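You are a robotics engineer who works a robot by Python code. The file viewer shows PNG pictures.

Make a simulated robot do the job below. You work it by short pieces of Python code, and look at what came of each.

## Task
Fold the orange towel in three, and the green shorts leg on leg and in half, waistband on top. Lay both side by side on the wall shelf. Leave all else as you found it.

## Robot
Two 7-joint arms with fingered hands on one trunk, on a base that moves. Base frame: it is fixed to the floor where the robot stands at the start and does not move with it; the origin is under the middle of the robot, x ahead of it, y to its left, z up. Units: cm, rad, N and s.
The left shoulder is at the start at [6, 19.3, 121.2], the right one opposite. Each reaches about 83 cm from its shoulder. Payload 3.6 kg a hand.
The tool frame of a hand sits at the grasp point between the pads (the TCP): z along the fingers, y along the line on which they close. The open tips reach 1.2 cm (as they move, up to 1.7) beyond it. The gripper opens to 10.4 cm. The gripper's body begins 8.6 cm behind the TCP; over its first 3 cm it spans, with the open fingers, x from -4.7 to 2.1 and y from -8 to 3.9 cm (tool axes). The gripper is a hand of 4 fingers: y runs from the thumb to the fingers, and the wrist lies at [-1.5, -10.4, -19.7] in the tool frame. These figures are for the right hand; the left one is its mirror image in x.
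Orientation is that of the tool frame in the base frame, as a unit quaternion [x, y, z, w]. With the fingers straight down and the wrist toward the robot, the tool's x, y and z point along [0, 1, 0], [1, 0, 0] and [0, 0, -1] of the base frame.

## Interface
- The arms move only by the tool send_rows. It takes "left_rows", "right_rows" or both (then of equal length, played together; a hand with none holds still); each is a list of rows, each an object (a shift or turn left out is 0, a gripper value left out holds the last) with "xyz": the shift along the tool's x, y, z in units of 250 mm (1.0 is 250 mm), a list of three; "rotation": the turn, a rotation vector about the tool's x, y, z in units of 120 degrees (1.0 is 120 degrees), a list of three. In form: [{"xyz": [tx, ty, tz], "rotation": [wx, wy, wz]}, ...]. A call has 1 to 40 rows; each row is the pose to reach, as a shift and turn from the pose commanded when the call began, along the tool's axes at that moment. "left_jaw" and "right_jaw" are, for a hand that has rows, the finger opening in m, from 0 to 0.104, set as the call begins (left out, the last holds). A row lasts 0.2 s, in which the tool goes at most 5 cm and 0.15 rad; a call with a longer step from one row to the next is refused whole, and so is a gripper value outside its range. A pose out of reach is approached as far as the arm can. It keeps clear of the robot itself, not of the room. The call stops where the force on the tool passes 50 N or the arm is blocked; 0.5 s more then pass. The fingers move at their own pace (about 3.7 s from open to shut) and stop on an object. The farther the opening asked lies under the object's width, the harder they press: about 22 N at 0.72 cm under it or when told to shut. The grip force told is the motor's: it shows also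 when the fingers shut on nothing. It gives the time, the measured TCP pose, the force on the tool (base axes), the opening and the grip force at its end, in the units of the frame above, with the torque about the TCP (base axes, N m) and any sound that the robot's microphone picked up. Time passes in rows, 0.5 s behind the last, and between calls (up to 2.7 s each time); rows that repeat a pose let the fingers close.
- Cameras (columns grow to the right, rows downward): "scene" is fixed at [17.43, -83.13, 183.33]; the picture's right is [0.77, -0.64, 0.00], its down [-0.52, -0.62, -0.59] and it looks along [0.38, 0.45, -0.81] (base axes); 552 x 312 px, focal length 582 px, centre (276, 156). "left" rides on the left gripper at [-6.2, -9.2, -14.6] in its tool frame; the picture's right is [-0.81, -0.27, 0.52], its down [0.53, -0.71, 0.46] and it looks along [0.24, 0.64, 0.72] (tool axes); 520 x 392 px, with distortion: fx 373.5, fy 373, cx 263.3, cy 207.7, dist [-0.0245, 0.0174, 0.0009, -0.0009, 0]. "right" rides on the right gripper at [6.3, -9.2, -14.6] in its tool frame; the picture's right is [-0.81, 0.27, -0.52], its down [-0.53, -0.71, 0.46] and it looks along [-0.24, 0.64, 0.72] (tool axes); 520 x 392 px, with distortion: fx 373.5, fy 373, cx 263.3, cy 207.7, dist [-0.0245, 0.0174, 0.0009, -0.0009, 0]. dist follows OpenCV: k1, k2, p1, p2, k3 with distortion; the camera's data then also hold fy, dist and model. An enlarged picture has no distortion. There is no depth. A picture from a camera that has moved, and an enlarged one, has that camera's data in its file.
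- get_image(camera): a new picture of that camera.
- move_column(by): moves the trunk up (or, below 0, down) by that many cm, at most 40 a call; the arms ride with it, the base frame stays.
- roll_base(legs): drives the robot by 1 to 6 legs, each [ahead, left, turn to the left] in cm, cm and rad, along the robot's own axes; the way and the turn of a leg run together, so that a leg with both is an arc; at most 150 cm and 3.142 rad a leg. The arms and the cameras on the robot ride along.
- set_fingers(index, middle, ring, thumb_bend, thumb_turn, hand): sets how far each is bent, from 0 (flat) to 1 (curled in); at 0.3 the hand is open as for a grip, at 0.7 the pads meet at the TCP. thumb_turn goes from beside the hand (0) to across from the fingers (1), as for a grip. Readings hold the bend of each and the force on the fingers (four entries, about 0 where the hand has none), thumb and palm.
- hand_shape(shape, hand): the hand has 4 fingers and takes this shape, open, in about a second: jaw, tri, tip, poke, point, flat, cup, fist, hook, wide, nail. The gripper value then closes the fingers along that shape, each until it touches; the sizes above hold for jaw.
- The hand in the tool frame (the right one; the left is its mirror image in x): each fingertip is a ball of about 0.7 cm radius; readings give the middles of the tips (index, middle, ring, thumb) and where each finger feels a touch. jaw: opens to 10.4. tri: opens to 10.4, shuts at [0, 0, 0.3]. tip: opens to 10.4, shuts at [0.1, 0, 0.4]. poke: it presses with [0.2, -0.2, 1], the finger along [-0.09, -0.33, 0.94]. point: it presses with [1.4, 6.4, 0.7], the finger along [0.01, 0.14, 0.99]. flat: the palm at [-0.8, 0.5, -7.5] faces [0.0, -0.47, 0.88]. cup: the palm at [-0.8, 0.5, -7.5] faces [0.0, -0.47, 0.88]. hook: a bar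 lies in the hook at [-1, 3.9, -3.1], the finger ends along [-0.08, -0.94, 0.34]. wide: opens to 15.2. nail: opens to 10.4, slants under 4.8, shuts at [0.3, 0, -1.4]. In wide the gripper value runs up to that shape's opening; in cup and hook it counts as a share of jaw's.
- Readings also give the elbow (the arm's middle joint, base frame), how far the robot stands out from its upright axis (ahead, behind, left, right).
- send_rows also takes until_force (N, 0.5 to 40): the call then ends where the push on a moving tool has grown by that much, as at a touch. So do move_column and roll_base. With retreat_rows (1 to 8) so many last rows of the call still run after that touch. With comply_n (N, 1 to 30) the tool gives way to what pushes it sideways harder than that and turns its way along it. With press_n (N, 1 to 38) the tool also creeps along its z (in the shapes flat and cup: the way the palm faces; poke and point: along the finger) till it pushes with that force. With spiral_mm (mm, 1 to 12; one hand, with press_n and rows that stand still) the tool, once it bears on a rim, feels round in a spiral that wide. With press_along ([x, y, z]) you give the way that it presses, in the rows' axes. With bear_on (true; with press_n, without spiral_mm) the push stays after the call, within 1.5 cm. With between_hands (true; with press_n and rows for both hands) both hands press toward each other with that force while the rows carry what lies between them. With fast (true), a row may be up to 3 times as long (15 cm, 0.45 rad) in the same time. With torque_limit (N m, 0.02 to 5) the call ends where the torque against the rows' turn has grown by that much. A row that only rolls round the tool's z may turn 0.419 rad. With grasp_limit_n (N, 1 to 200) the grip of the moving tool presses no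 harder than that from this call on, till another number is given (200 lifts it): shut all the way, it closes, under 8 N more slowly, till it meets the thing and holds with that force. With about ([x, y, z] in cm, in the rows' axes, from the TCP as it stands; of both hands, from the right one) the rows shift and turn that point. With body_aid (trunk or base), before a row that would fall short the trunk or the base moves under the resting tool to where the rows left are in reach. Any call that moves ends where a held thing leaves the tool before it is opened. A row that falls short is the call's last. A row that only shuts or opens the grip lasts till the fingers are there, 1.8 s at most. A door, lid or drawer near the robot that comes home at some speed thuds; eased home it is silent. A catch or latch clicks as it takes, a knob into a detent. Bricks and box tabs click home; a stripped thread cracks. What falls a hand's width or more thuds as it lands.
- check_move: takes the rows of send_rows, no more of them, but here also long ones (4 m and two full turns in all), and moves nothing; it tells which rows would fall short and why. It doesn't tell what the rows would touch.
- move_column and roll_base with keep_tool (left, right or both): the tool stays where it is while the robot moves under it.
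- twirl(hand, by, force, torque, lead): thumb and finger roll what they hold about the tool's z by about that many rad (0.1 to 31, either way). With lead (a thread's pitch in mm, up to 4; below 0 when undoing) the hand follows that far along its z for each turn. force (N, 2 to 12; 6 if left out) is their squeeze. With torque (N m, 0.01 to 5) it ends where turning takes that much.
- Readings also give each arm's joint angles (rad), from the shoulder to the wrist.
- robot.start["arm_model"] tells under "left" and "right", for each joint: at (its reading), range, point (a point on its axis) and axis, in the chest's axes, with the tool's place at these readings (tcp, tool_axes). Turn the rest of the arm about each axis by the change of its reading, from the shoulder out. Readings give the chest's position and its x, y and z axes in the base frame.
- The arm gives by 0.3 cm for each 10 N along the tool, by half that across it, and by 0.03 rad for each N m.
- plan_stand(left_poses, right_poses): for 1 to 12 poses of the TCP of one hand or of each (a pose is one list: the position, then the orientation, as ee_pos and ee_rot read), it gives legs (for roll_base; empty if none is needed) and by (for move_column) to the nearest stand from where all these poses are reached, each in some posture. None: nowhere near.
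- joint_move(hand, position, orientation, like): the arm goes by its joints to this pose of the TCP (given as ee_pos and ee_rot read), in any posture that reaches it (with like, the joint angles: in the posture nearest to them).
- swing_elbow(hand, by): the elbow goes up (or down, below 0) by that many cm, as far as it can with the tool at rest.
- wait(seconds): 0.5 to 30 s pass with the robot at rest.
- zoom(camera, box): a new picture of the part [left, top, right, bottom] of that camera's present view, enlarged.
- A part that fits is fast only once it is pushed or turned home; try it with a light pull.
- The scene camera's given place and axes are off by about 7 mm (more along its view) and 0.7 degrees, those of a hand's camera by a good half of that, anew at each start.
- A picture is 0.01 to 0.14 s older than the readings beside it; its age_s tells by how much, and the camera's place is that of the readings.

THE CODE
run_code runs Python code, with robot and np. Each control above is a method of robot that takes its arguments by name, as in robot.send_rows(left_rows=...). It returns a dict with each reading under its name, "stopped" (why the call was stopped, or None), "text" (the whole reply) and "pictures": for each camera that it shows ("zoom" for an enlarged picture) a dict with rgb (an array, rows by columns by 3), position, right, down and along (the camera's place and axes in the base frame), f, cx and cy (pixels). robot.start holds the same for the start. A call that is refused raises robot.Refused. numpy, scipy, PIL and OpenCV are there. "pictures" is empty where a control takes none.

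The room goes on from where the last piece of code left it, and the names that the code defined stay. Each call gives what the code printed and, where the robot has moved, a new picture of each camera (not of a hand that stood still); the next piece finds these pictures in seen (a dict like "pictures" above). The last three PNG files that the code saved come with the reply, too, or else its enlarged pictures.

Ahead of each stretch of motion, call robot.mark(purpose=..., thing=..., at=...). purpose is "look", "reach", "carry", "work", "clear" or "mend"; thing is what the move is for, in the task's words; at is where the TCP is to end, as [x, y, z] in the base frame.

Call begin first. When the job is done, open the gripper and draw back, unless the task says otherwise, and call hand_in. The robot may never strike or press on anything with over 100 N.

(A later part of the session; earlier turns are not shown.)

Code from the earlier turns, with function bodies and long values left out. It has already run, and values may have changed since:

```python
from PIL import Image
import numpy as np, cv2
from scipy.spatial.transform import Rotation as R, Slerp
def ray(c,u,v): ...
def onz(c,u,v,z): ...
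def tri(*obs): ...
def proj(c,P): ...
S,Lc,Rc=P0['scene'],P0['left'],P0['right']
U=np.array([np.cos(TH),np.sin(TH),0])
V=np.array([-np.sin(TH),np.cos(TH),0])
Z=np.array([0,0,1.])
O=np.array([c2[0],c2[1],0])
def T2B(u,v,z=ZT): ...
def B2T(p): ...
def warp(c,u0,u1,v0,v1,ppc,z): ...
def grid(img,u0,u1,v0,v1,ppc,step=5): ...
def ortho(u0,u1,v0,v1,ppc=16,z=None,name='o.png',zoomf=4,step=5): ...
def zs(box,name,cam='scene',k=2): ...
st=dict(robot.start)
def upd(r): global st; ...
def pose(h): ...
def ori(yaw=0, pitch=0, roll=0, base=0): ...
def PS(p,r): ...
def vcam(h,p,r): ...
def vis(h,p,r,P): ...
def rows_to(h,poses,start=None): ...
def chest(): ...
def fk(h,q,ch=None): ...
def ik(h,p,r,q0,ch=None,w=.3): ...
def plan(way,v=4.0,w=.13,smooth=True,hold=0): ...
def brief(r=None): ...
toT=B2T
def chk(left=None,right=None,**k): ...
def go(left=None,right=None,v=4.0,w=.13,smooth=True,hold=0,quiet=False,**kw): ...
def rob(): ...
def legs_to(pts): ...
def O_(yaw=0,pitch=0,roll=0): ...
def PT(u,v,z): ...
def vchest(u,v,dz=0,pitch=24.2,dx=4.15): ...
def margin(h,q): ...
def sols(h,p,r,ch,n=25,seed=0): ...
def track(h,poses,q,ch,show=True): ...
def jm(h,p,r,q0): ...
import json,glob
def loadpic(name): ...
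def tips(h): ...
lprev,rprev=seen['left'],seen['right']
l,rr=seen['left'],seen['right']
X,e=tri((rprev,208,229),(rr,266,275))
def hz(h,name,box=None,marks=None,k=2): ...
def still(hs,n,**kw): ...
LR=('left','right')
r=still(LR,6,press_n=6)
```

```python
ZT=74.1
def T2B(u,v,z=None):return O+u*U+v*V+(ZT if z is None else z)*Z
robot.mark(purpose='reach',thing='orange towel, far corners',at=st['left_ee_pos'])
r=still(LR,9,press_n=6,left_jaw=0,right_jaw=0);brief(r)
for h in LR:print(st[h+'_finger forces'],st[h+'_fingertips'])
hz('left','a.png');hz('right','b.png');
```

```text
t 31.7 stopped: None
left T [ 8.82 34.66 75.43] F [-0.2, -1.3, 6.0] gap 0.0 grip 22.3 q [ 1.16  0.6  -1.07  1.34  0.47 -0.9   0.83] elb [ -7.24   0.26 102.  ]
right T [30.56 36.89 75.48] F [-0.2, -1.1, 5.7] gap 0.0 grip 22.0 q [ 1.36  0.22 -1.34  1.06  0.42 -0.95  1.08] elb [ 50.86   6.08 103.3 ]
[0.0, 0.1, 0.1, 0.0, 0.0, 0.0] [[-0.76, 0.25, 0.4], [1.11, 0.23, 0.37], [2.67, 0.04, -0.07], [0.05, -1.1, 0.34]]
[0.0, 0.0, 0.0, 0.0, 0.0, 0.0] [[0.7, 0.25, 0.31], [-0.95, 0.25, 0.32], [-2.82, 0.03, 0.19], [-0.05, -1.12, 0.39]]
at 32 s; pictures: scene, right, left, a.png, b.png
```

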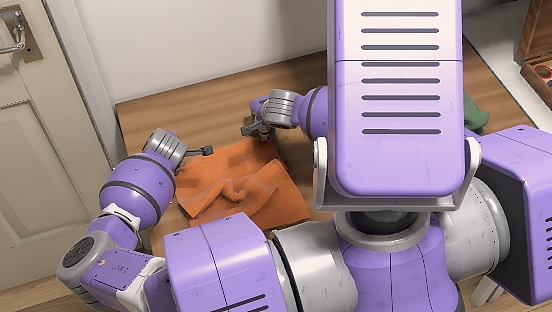

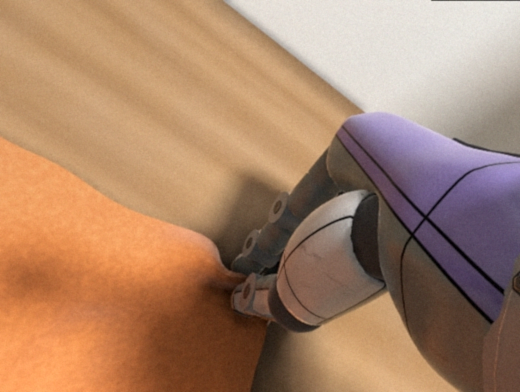

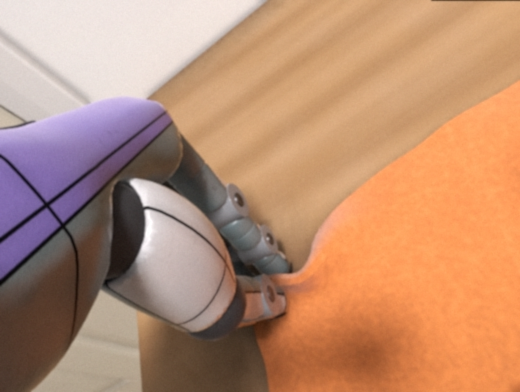

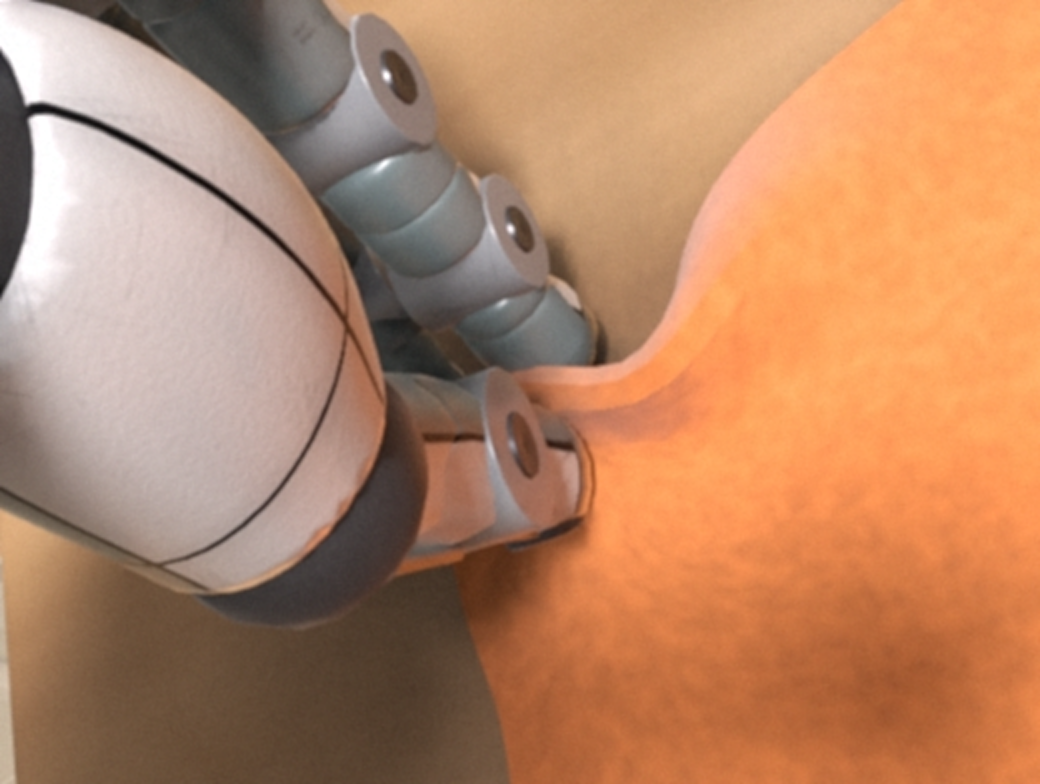

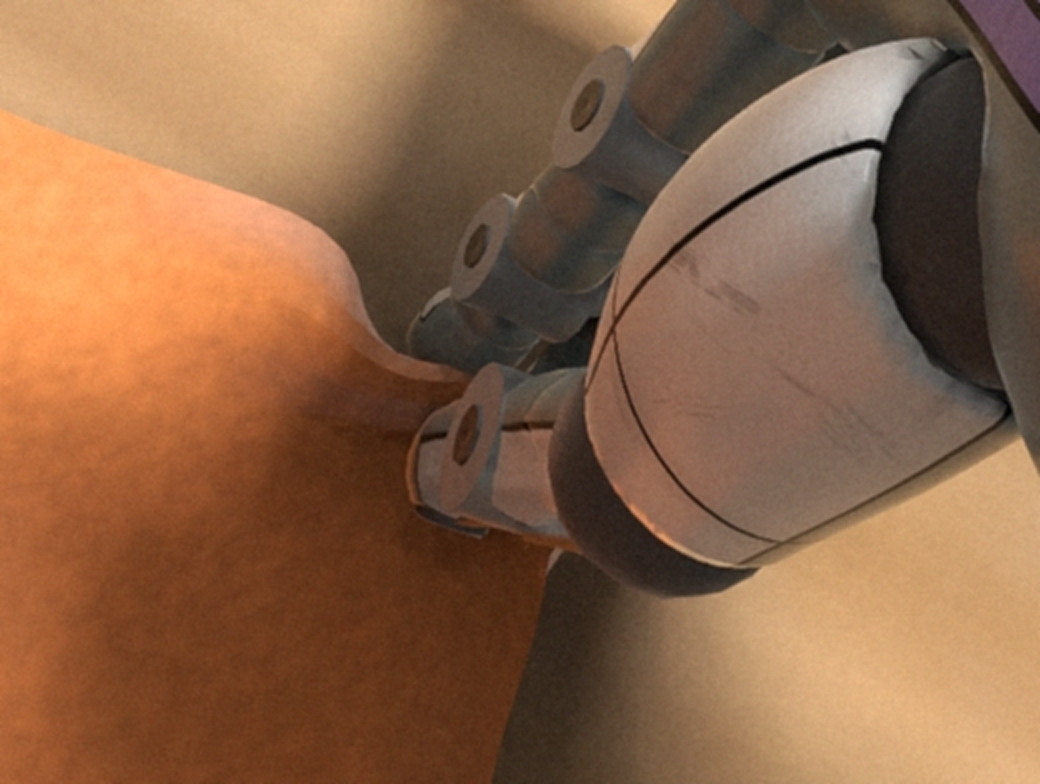

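```python
robot.mark(purpose='work',thing='orange towel: lift it so the pleats fall out',at=PT(8.6,35.5,92).tolist())
r=go(left=[(PT(8.7,34.8,79),O_(0,2)),(PT(8.6,35.5,92),O_(0,12))],right=[(PT(30.6,36.6,79),O_(0,2)),(PT(30.7,35.5,92),O_(0,12))],v=2.0)
zs([130,90,330,260],'a.png');
```

```text
t 34.0 stopped: None
left T [ 8.48 35.47 91.72] F [-0.1, 0.1, -0.1] gap 0.0 grip 22.4 q [ 1.24  0.78 -0.95  1.78  0.44 -1.14  0.92] elb [-11.99  -0.43 106.2 ]
right T [30.76 35.54 91.64] F [0.1, -0.1, -0.1] gap 0.0 grip 22.0 q [ 1.46  0.42 -1.25  1.66  0.32 -1.32  1.19] elb [ 56.98   6.53 106.9 ]
at 34 s; pictures: scene, right, left, a.png
```

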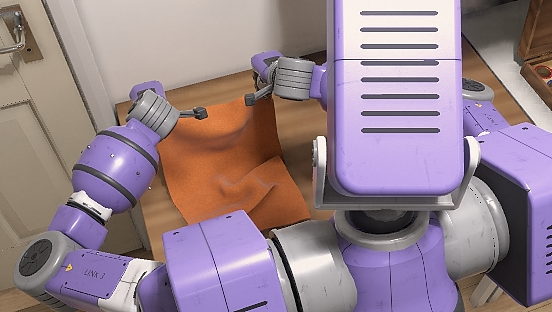

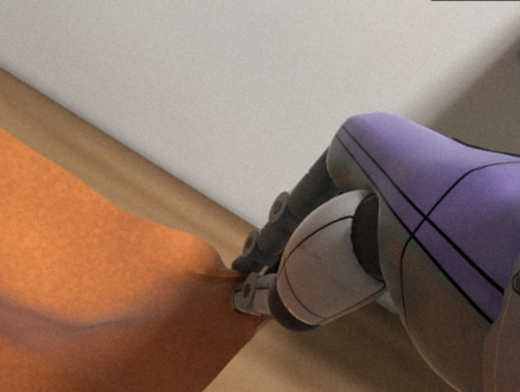

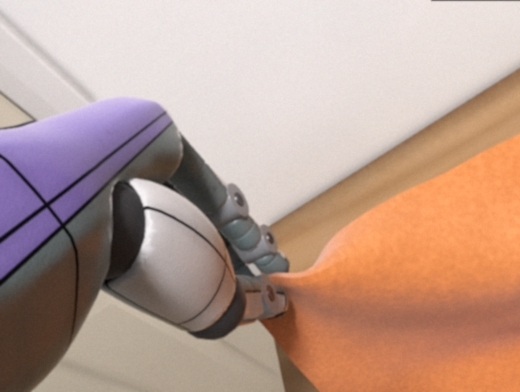

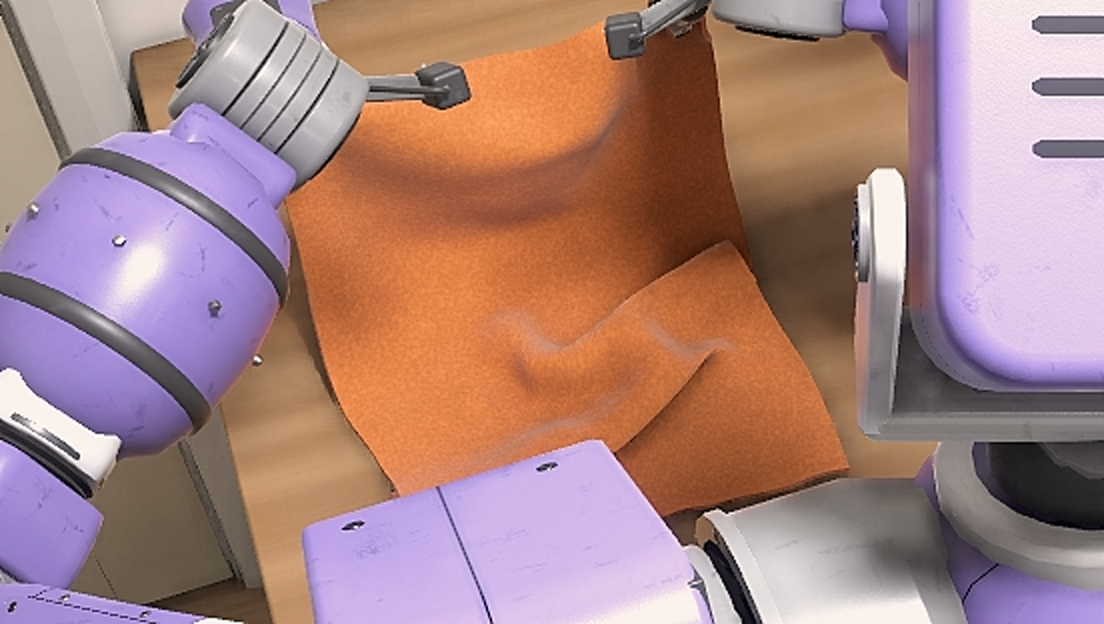

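```python
robot.mark(purpose='work',thing='orange towel: lift it so the pleats fall out',at=PT(8.3,37,122).tolist())
L=[(PT(8.3,37,122),O_(0,40))];Rr=[(PT(31,37,122),O_(0,40))]
if chk(left=L,right=Rr):r=go(left=L,right=Rr,v=2.5,hold=2)
zs([130,10,350,260],'a.png');
```

```text
8 rows: every row is in reach
t 37.5 stopped: None
left T [  8.39  36.97 121.99] F [0.4, 0.4, 0.2] gap 0.0 grip 21.9 q [ 1.62  0.83 -0.77  2.03  0.45 -1.32  0.88] elb [-13.36   2.69 114.8 ]
right T [ 30.96  36.95 122.03] F [-0.3, -0.1, 0.0] gap 0.0 grip 21.9 q [ 1.85  0.45 -1.1   1.91  0.27 -1.53  1.12] elb [ 58.05   9.7  118.3 ]
at 38 s; pictures: scene, right, left, a.png
```

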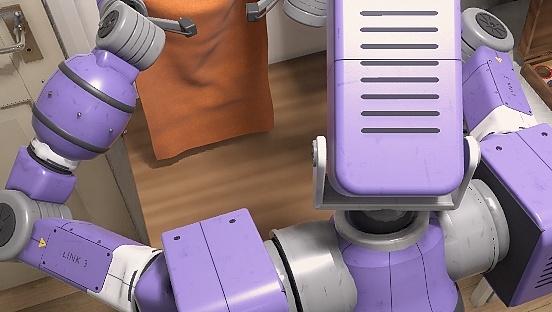

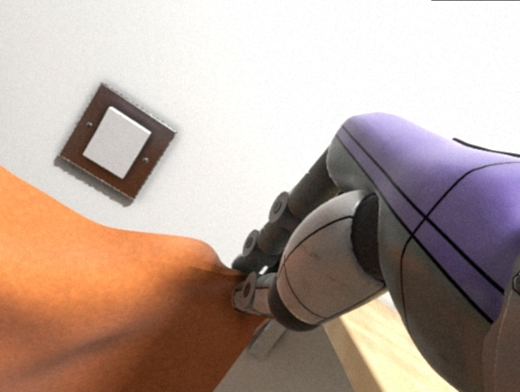

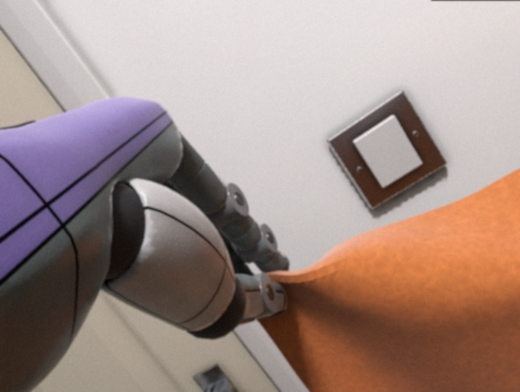

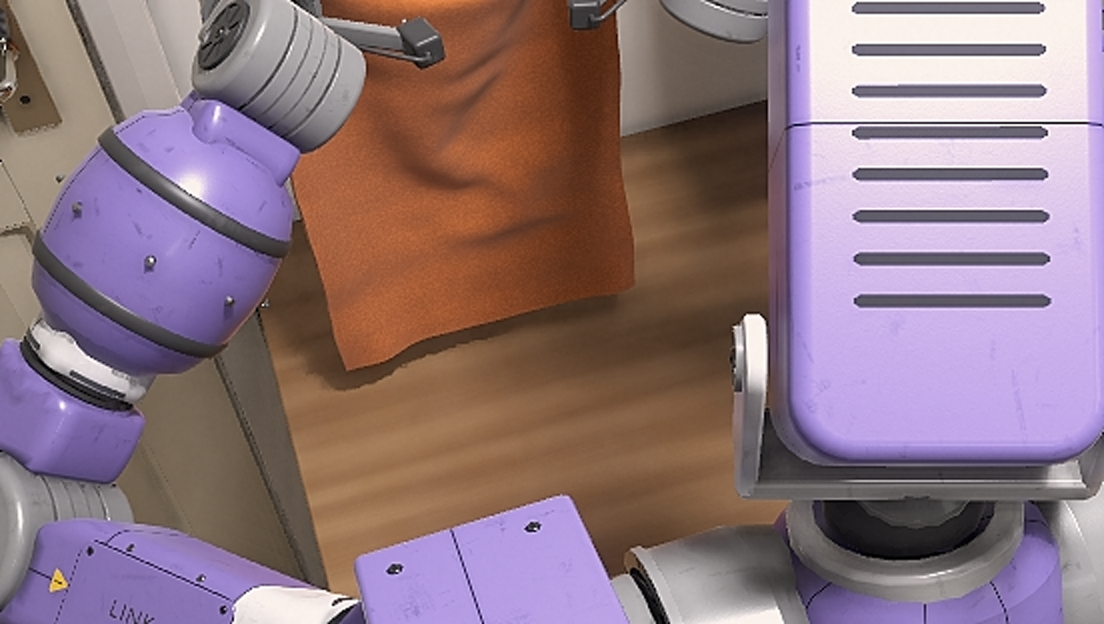

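```python
def mkS(du,dv,dz=0,dth=0):
    Rz=R.from_euler('z',dth,degrees=True);c=T2B(30,25,74)
    return dict(S,position=c+Rz.apply(S['position']-c)+du*U+dv*V+dz*Z,right=Rz.apply(S['right']),down=Rz.apply(S['down']),along=Rz.apply(S['along']))
OFF=[-1.9,1.2,0,0]
def reg(c):
    Rz=R.from_euler('z',OFF[3],degrees=True);o=T2B(30,25,74)
    return dict(c,position=o+Rz.apply(c['position']-o)+OFF[0]*U+OFF[1]*V+OFF[2]*Z,right=Rz.apply(c['right']),down=Rz.apply(c['down']),along=Rz.apply(c['along']))
def onv(c,x,y,v):
    p,d=ray(c,x,y);return p+d*(v-toT(p)[1])/(d@V)
c=reg(robot.zoom(camera='scene',box=[130,10,350,260])['pictures']['zoom'])
for v in(35,36,37,38):print(v,toT(onv(c,347/2,371/2,v)),toT(onv(c,634/2,285/2,v)))
Sg=reg(S)
print('thumb check',proj(Sg,[T2B(8.5,20.1,89.8),T2B(31.9,18.1,95.8)]))
print('table',[toT(onz(Sg,*p,ZT)) for p in[(115,104),(451,18),(210,312),(552,200)]])
l,rr=seen['left'],seen['right']
X,e=tri((l,402,90),(rr,176,122));print('switch',toT(X),e)
X,e=tri((l,328,141),(rr,103,82));print('switch',toT(X),e)
print('shelf back left',toT(onv(rr,325,322,60)),toT(onv(rr,335,317,60)))
zs([240,260,440,392],'a.png','right');
```

```text
35 [ 5.51 35.   79.42] [32.4  35.   80.41]
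36 [ 5.52 36.   78.12] [32.74 36.   79.12]
37 [ 5.53 37.   76.81] [33.09 37.   77.83]
38 [ 5.54 38.   75.51] [33.43 38.   76.54]
thumb check [[181.39309383 181.71184886]
 [299.42700149 138.25440091]]
table [array([-0.79, 59.17, 74.1 ]), array([94.14, 59.52, 74.1 ]), array([ 6.93, -0.51, 74.1 ]), array([84.9 , -1.06, 74.1 ])]
switch [ 22.29  56.5  124.2 ] [0.09, 0.09]
switch [ 14.44  59.57 123.5 ] [0.21, 0.21]
shelf back left [ 49.45  60.   113.86] [ 50.12  60.   115.06]
at 40 s; pictures: a.png
```

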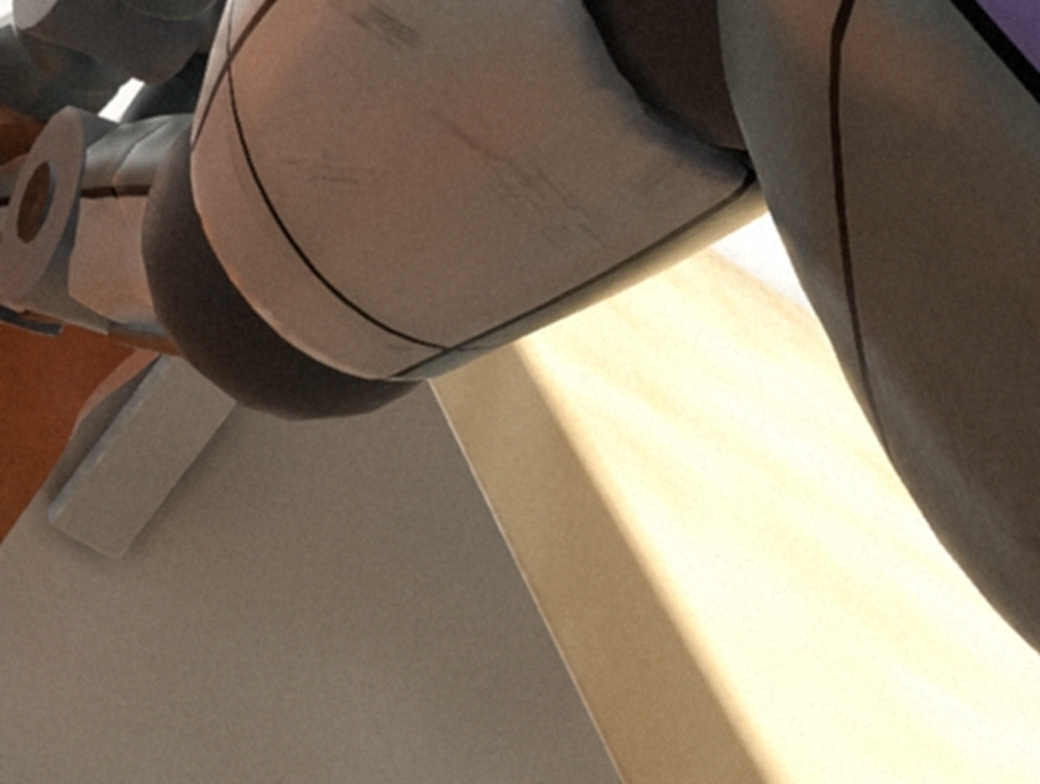

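```python
cz=robot.zoom(camera='right',box=[240,260,440,392])['pictures']['zoom']
def plane(c,a,b):
    p,d1=ray(c,*a);_,d2=ray(c,*b);n=np.cross(d1,d2);return p,n/np.linalg.norm(n)
def hit(c,x,y,pl):
    p,d=ray(c,x,y);return p+d*((pl[0]-p)@pl[1])/(d@pl[1])
print('shelf FL bottom',toT(hit(Sg,337.4,9.3,plane(cz,(430/2,382/2),(622/2,783/2)))))
print('shelf FL top',toT(hit(Sg,338.2,2.2,plane(cz,(520/2,342/2),(775/2,783/2)))))
print('shelf back top',toT(onv(cz,705/2,250/2,59.7)),toT(onv(cz,808/2,308/2,59.7)))
def two(pts,ul,ur,yaw=0):
    return dict(left=[(PT(ul,v,z),O_(-yaw,p)) for v,z,p in pts],right=[(PT(ur,v,z),O_(yaw,p)) for v,z,p in pts])
w=two([(41,120.5,40),(33,114.3,32),(20,101.3,8),(10,90.5,-15)],8.4,31)
robot.mark(purpose='work',thing='orange towel: lay it flat',at=w['left'][-1][0].tolist())
if chk(**w,v=2):r=go(**w,v=2,hold=1)
zs([130,70,330,260],'a.png');
```

```text
shelf FL bottom [ 41.21  26.28 117.79]
shelf FL top [ 41.08  26.   119.55]
shelf back top [ 52.9   59.7  119.76] [ 56.11  59.7  119.93]
24 rows: every row is in reach
t 45.7 stopped: None
left T [ 8.32  9.97 90.45] F [-0.3, 0.0, -0.1] gap 0.0 grip 21.9 q [ 1.06  1.11 -0.92  2.45  0.81 -1.57  1.17] elb [-18.73  -8.15 109.3 ]
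right T [31.03  9.92 90.57] F [0.1, -0.1, -0.1] gap 0.0 grip 22.0 q [ 1.45  0.56 -1.38  2.32  0.76 -1.8   1.57] elb [ 61.09   4.64 107.2 ]
at 46 s; pictures: scene, right, left, a.png
```

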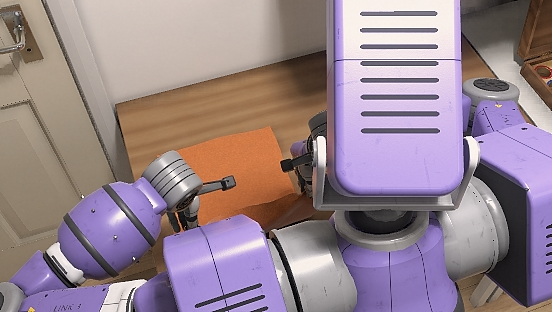

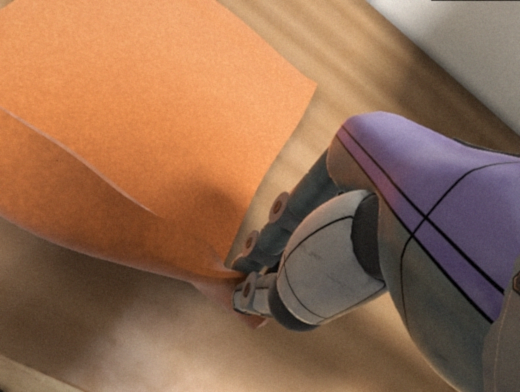

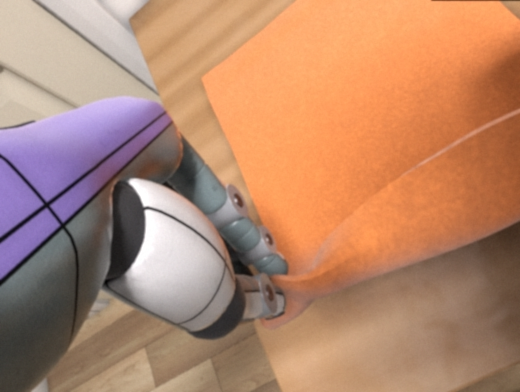

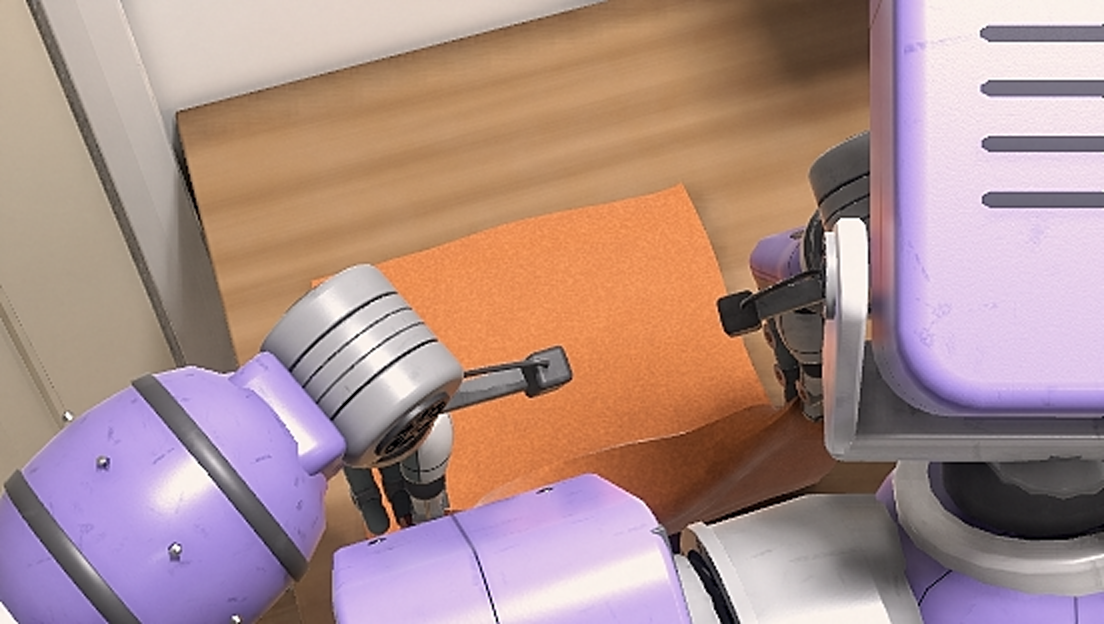

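```python
l,rr=seen['left'],seen['right']
print(toT(onz(l,202,78,74.4)),toT(onz(rr,316,85,74.4)))
print('side',toT(onz(l,250,210,74.4)),toT(onz(rr,255,195,74.4)))
def hview(u0,u1,v0,v1,ppc=16,z=74.4,name='h.png',cams=LR,pics=None):
    ims=[]
    for h in cams:
        c=(pics or seen)[h] if h!='scene' else reg((pics or seen)['scene'])
        im,m=warp(c,u0,u1,v0,v1,ppc,z);im[~m]=0;ims.append(grid(im,u0,u1,v0,v1,ppc))
    Image.fromarray(np.hstack(ims)).save(name)
hview(0,40,0,45,14,name='a.png')
```

```text
[ 5.74 40.67 74.4 ] [33.13 38.88 74.4 ]
side [ 4.03 21.66 74.4 ] [32.64 21.71 74.4 ]
at 46 s; pictures: a.png
```

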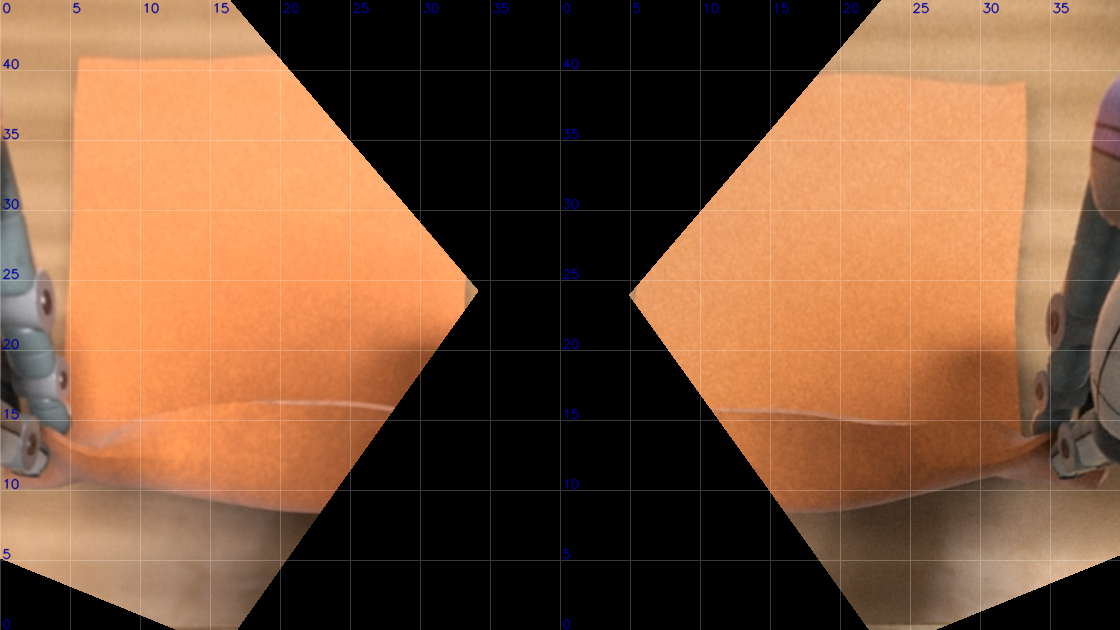

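```python
L=[(PT(7.6,11.5,87),O_(0,-15)),(PT(7.3,16.5,82.5),O_(0,-12)),(PT(7.3,22.0,76.5),O_(0,-5))]
Rr=[(PT(30.4,11,87),O_(0,-15)),(PT(30.3,15.8,82.5),O_(0,-12)),(PT(30.3,21.2,76.5),O_(0,-5))]
robot.mark(purpose='work',thing='orange towel: fold the first third',at=L[-1][0].tolist())
if chk(left=L,right=Rr,v=1.5):r=go(left=L,right=Rr,v=1.5,hold=1)
zs([130,70,330,260],'a.png');hview(0,40,0,45,14,name='b.png')
```

```text
13 rows: every row is in reach
t 49.3 stopped: None
left T [ 7.37 22.1  76.54] F [-0.3, 0.0, -0.1] gap 0.0 grip 22.0 q [ 0.96  0.88 -1.04  1.86  0.42 -1.08  1.01] elb [-14.25  -6.7  103.  ]
right T [30.24 21.19 76.44] F [-0.1, -0.2, 0.2] gap 0.0 grip 22.3 q [ 1.33  0.48 -1.55  1.76  0.37 -1.31  1.44] elb [ 58.44   3.45 103.2 ]
at 50 s; pictures: scene, right, left, a.png, b.png
```

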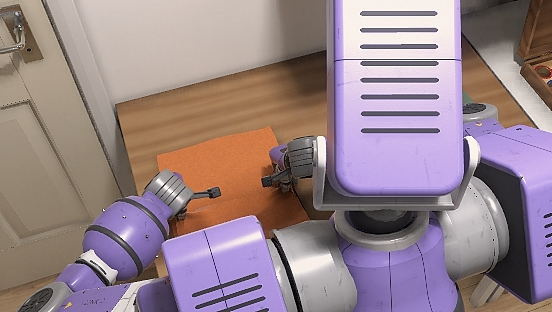

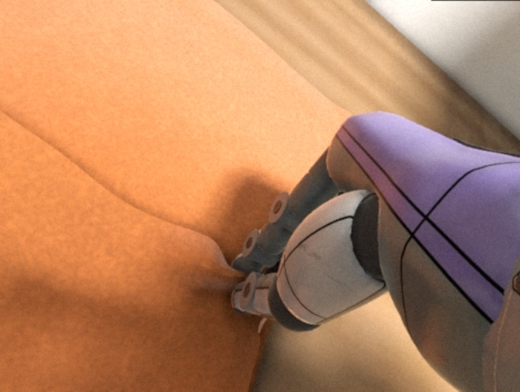

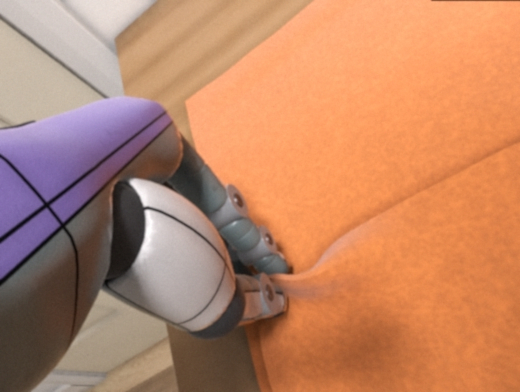

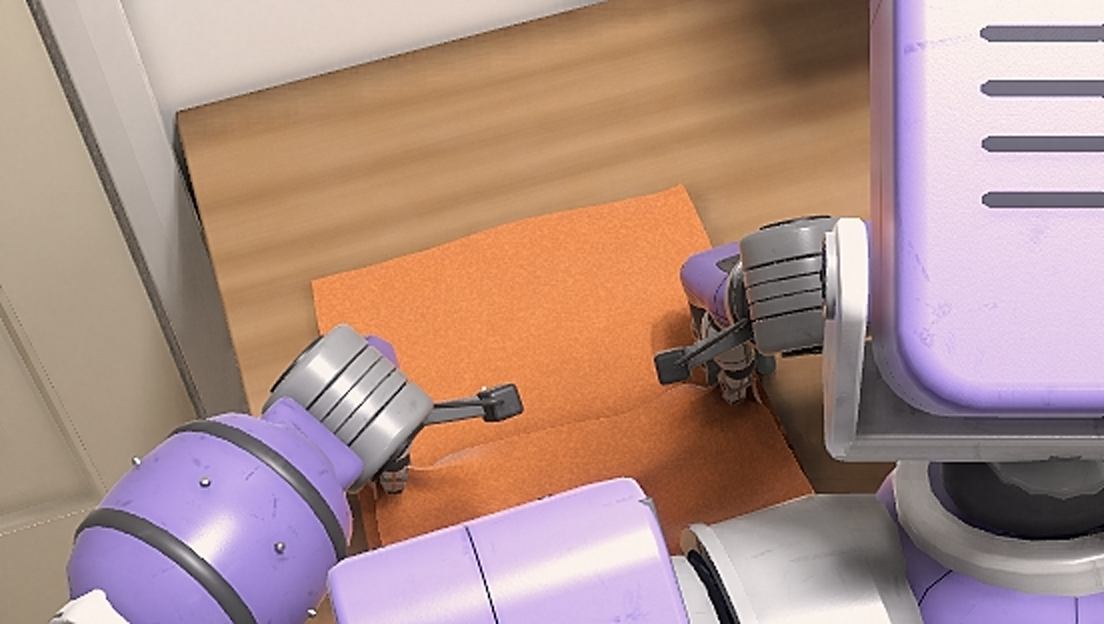

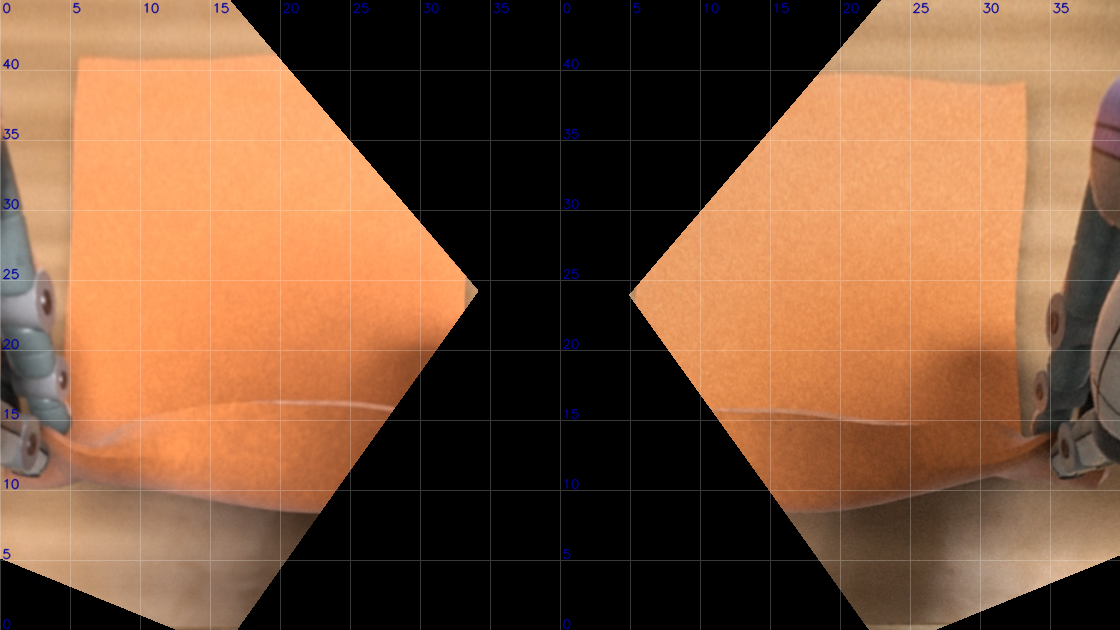

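```python
def pic(h):
    c=robot.get_image(camera=h)['pictures'][h];return reg(c) if h=='scene' else c
def hview(u0,u1,v0,v1,ppc=16,z=74.4,name='h.png',cams=LR,step=5):
    ims=[]
    for h in cams:
        im,m=warp(pic(h),u0,u1,v0,v1,ppc,z);im[~m]=0;ims.append(grid(im,u0,u1,v0,v1,ppc,step))
    Image.fromarray(np.hstack(ims)).save(name)
def ortho(u0,u1,v0,v1,ppc=16,z=74.5,name='o.png',zoomf=3,step=5):
    px=proj(reg(S),[T2B(u,v,z) for u in(u0,u1) for v in(v0,v1)])
    x0,y0=np.maximum(px.min(0),0);x1,y1=np.minimum(px.max(0),[552,312])
    w,h=552/zoomf,312/zoomf;out=None
    nx=max(1,int(np.ceil((x1-x0-3)/(w-3))));ny=max(1,int(np.ceil((y1-y0-3)/(h-3))))
    for x in np.linspace(x0,max(x0,x1-w),nx):
        for y in np.linspace(y0,max(y0,y1-h),ny):
            xx=min(x,552-w);yy=min(y,312-h)
            c=reg(robot.zoom(camera='scene',box=[xx,yy,xx+w,yy+h])['pictures']['zoom'])
            im,m=warp(c,u0,u1,v0,v1,ppc,z)
            if out is None:out=np.zeros_like(im)
            out[m]=im[m]
    Image.fromarray(grid(out,u0,u1,v0,v1,ppc,step)).save(name);return out
hview(0,40,0,45,14,z=74.8,name='a.png');ortho(0,40,0,45,18,name='b.png');
```

```text
at 52 s; pictures: a.png, b.png
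```

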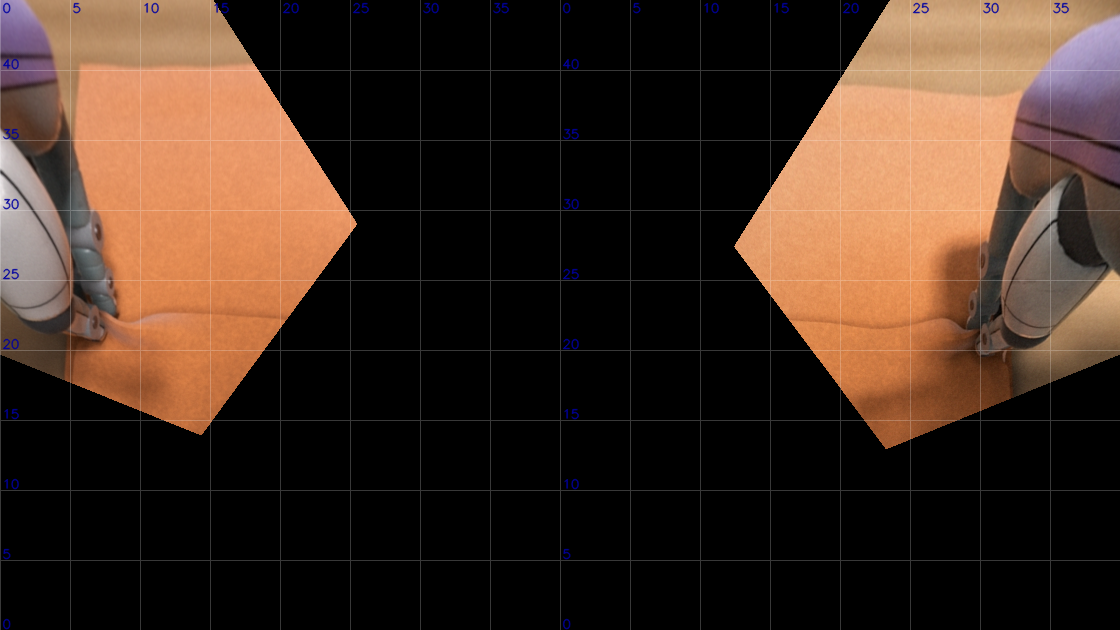

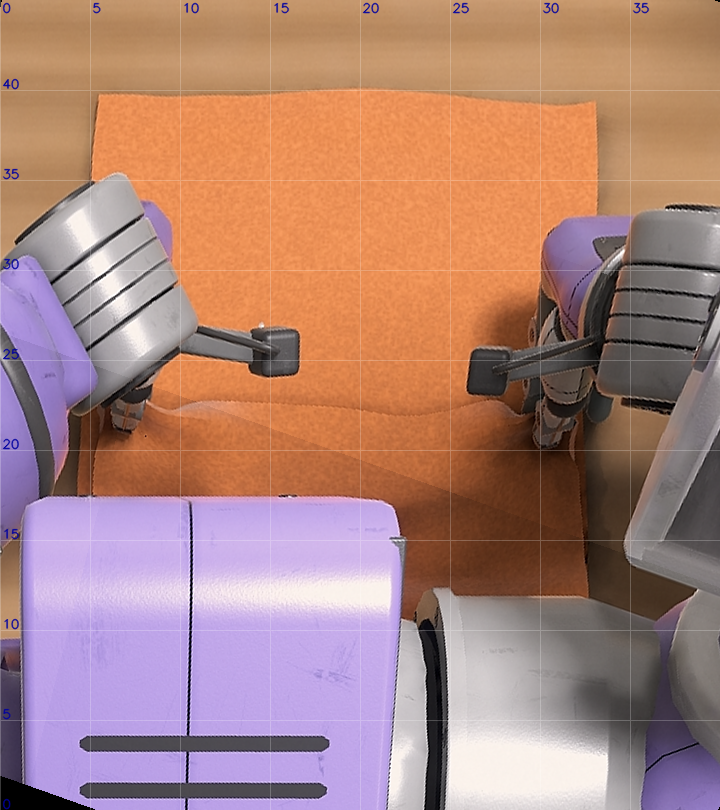

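```python
robot.mark(purpose='work',thing='orange towel: fold the first third',at=PT(7.1,22.9,76.2).tolist())
r=go(left=[(PT(7.1,22.9,76.2),O_(0,-3))],right=[(PT(30.2,22.2,76.2),O_(0,-3))],v=.6,quiet=True)
robot.mark(purpose='clear',thing='orange towel',at=PT(7.1,22.9,76.2).tolist())
r=still(LR,5,left_jaw=.036,right_jaw=.036)
robot.mark(purpose='reach',thing='orange towel, far corners',at=PT(7.6,37.4,77.5).tolist())
r=go(left=[(PT(7.1,23.3,79.5),O_()),(PT(7.4,31,81),O_()),(PT(7.6,37.4,77.5),O_())],right=[(PT(30.2,22.6,79.5),O_()),(PT(30.6,30.5,81),O_()),(PT(30.9,37,77.5),O_())],v=2.5,hold=1)
ortho(0,40,0,45,18,name='a.png');hview(0,40,25,45,14,z=74.4,name='b.png')
```

```text
t 57.1 stopped: None
left T [ 7.6  37.32 77.53] F [-0.2, -0.2, 0.1] gap 3.52 grip 0.1 q [ 1.22  0.58 -1.04  1.26  0.55 -0.9   0.73] elb [ -6.87   1.57 103.1 ]
right T [30.95 37.   77.58] F [-0.1, -0.1, 0.2] gap 3.52 grip 0.1 q [ 1.46  0.27 -1.46  1.14  0.5  -0.98  1.16] elb [ 52.24   7.23 105.6 ]
at 57 s; pictures: scene, right, left, a.png, b.png
```

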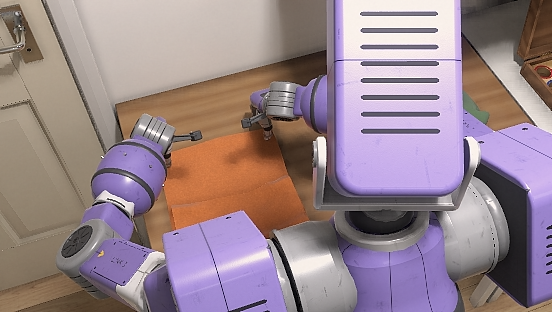

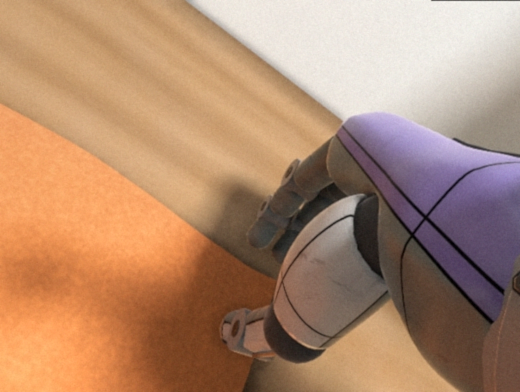

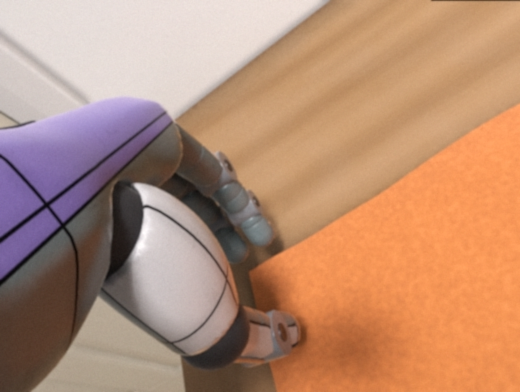

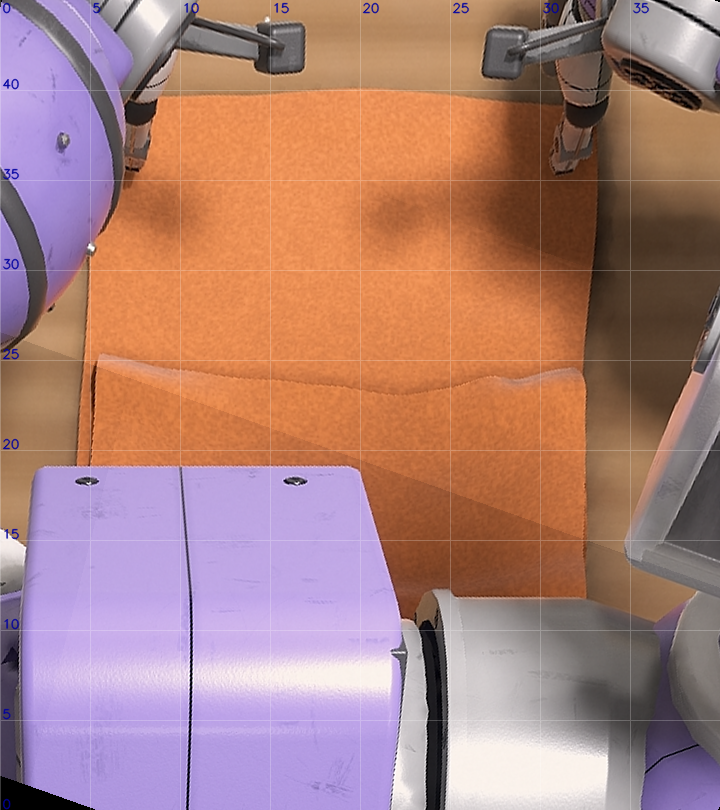

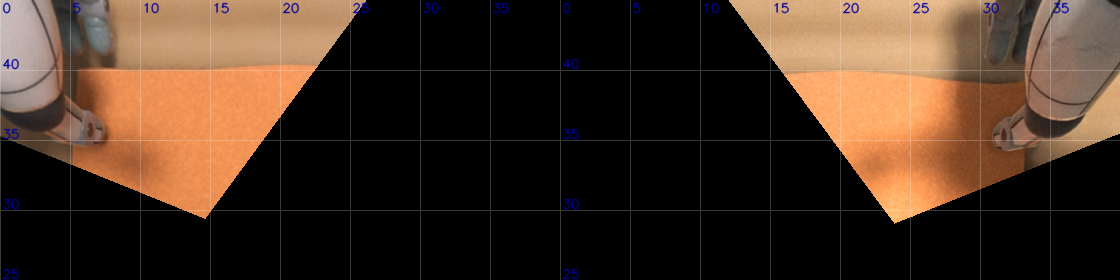

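```python
def pinch(targets,force=6,zt=75.0,n=9,**kw):
    hs=list(targets)
    r=go(**{h:[(PT(u,v,zt),o)] for h,(u,v,o) in targets.items()},v=1.0,until_force=4,quiet=True)
    r=still(hs,4,press_n=force);print('pressed',[(toT(st[h+'_ee_pos']),st[h+'_wrist_force']) for h in hs])
    r=still(hs,n,press_n=force,**{h+'_jaw':0 for h in hs},**kw);brief(r);return r
robot.mark(purpose='reach',thing='orange towel, far corners',at=PT(7.6,37.7,75.4).tolist())
pinch({'left':(7.6,37.7,O_()),'right':(31.0,37.05,O_())})
hz('left','a.png');hz('right','b.png');
wf=dict(left=[(PT(7.5,36.5,80),O_(0,8)),(PT(7.3,30,86),O_(0,20)),(PT(7.0,23,87.5),O_(0,28)),(PT(6.7,16,84),O_(0,35)),(PT(6.5,11.5,78.5),O_(0,40))],
        right=[(PT(31,35.8,80),O_(0,8)),(PT(30.8,29.3,86),O_(0,20)),(PT(30.6,22.3,87.5),O_(0,28)),(PT(30.4,15.3,84),O_(0,35)),(PT(30.2,10.7,78.5),O_(0,40))])
chk(**wf,v=1.8)
```

```text
pressed [(array([ 7.6 , 37.71, 75.41]), [-0.5, -0.2, 5.3]), (array([31.  , 37.05, 75.35]), [0.0, -1.4, 5.1])]
t 63.9 stopped: None
left T [ 7.67 37.72 75.38] F [0.0, 0.1, 6.9] gap 0.0 grip 21.5 q [ 1.21  0.54 -1.04  1.16  0.53 -0.83  0.71] elb [ -5.58   1.84 102.4 ]
right T [30.89 37.15 75.39] F [-0.2, 0.6, 6.0] gap 0.44 grip 22.0 q [ 1.42  0.23 -1.46  1.05  0.47 -0.92  1.15] elb [ 51.21   6.85 104.6 ]
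20 rows: every row is in reach
at 65 s; pictures: scene, right, left, a.png, b.png
```

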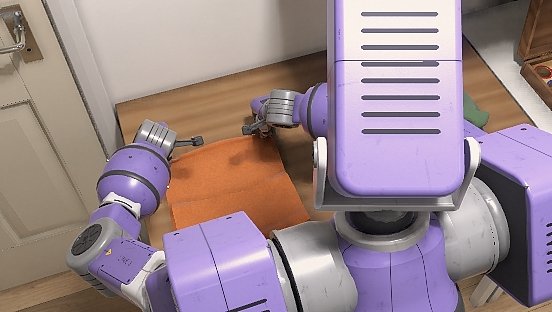

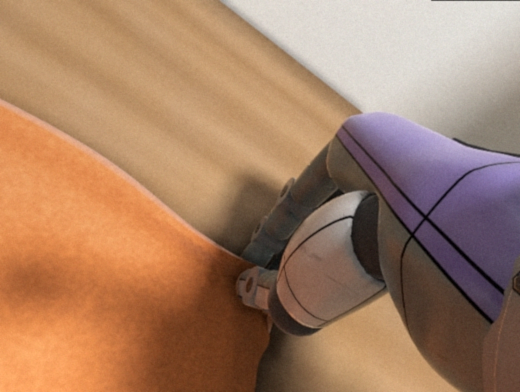

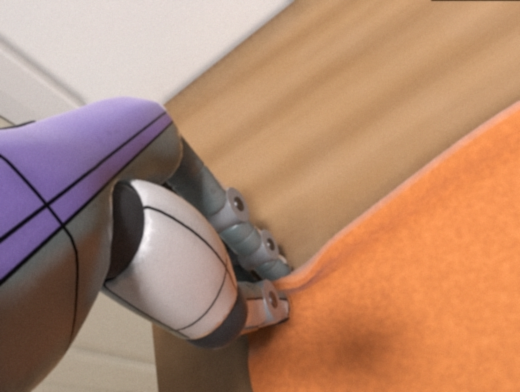

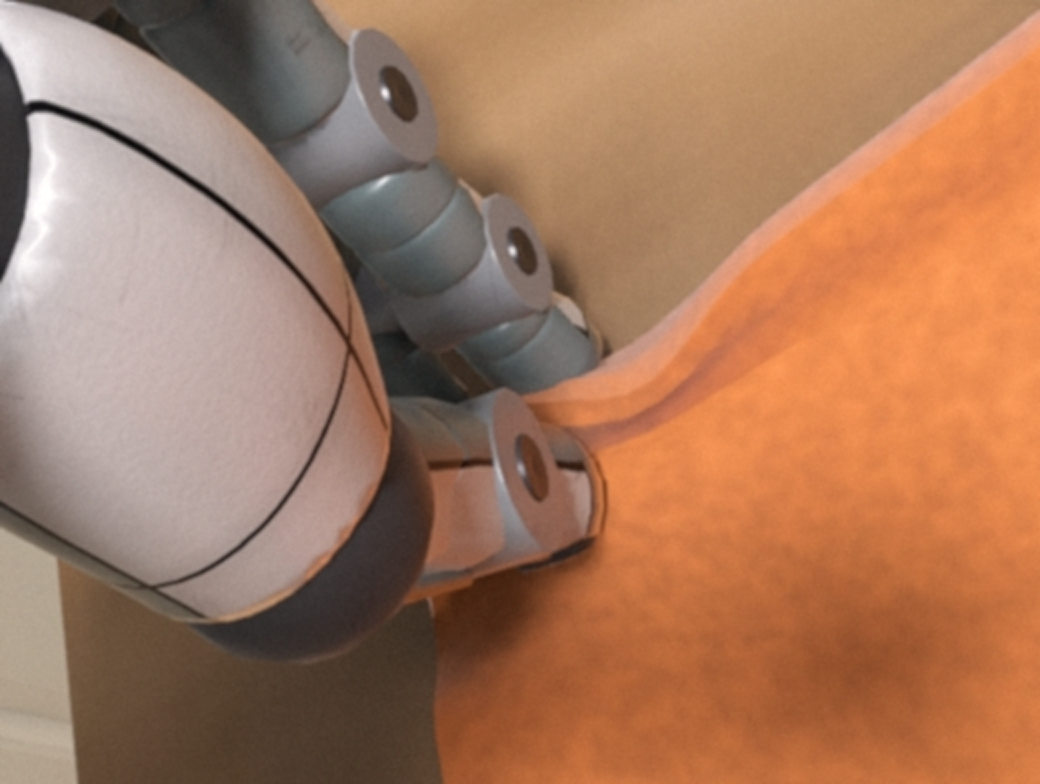

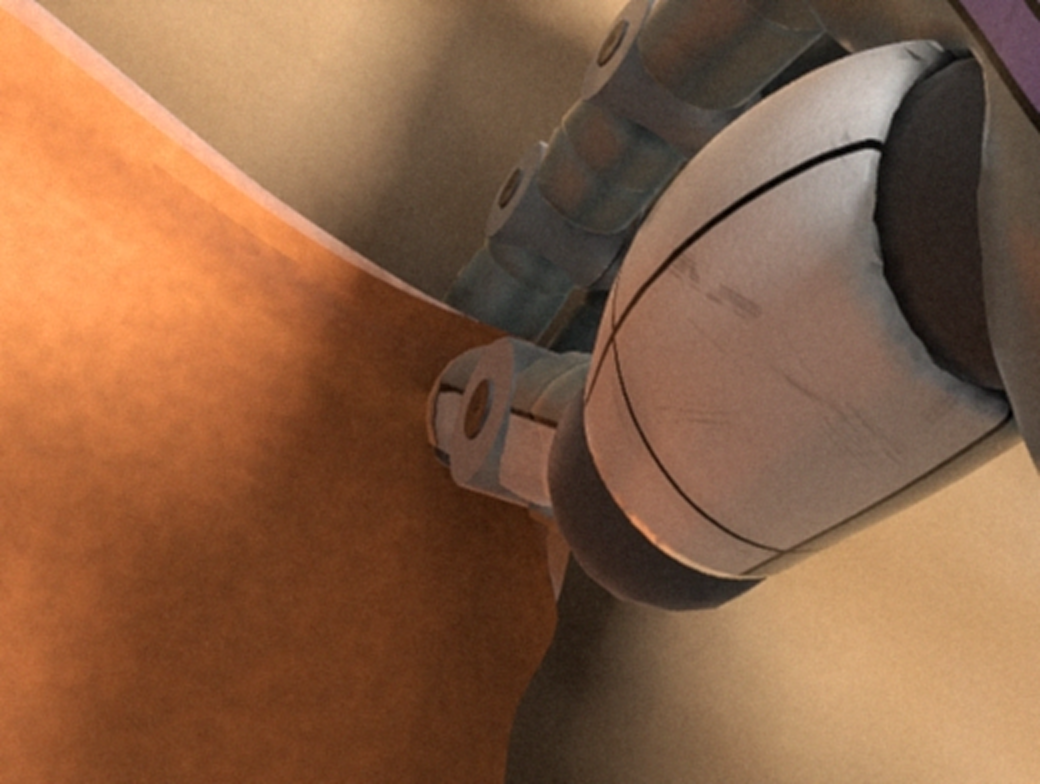

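```python
wf=dict(left=[(PT(7.5,36.3,79.5),O_(0,8)),(PT(7.3,30,84.8),O_(0,20)),(PT(7.0,23,86),O_(0,28)),(PT(6.7,17,83),O_(0,35)),(PT(6.5,12.6,78.3),O_(0,42))],
        right=[(PT(30.9,35.7,79.5),O_(0,8)),(PT(30.8,29.4,84.8),O_(0,20)),(PT(30.6,22.4,86),O_(0,28)),(PT(30.4,16.4,83),O_(0,35)),(PT(30.2,12.0,78.3),O_(0,42))])
robot.mark(purpose='work',thing='orange towel: fold the last third over',at=wf['left'][-1][0].tolist())
r=go(**wf,v=1.8,hold=1)
ortho(0,40,0,45,18,z=75,name='a.png');hview(0,40,5,35,14,z=75,name='b.png')
```

```text
t 69.6 stopped: None
left T [ 6.47 12.62 78.07] F [0.4, 0.3, 0.5] gap 0.0 grip 21.4 q [ 0.19  0.94 -0.91  2.01 -1.28 -1.    1.98] elb [-15.66 -21.94 100.9 ]
right T [30.3  11.94 78.07] F [-0.4, 0.0, 0.7] gap 0.0 grip 22.3 q [ 0.95  0.49 -1.86  1.9  -0.95 -1.67  1.85] elb [58.83 -5.68 95.7 ]
at 70 s; pictures: scene, right, left, a.png, b.png
```

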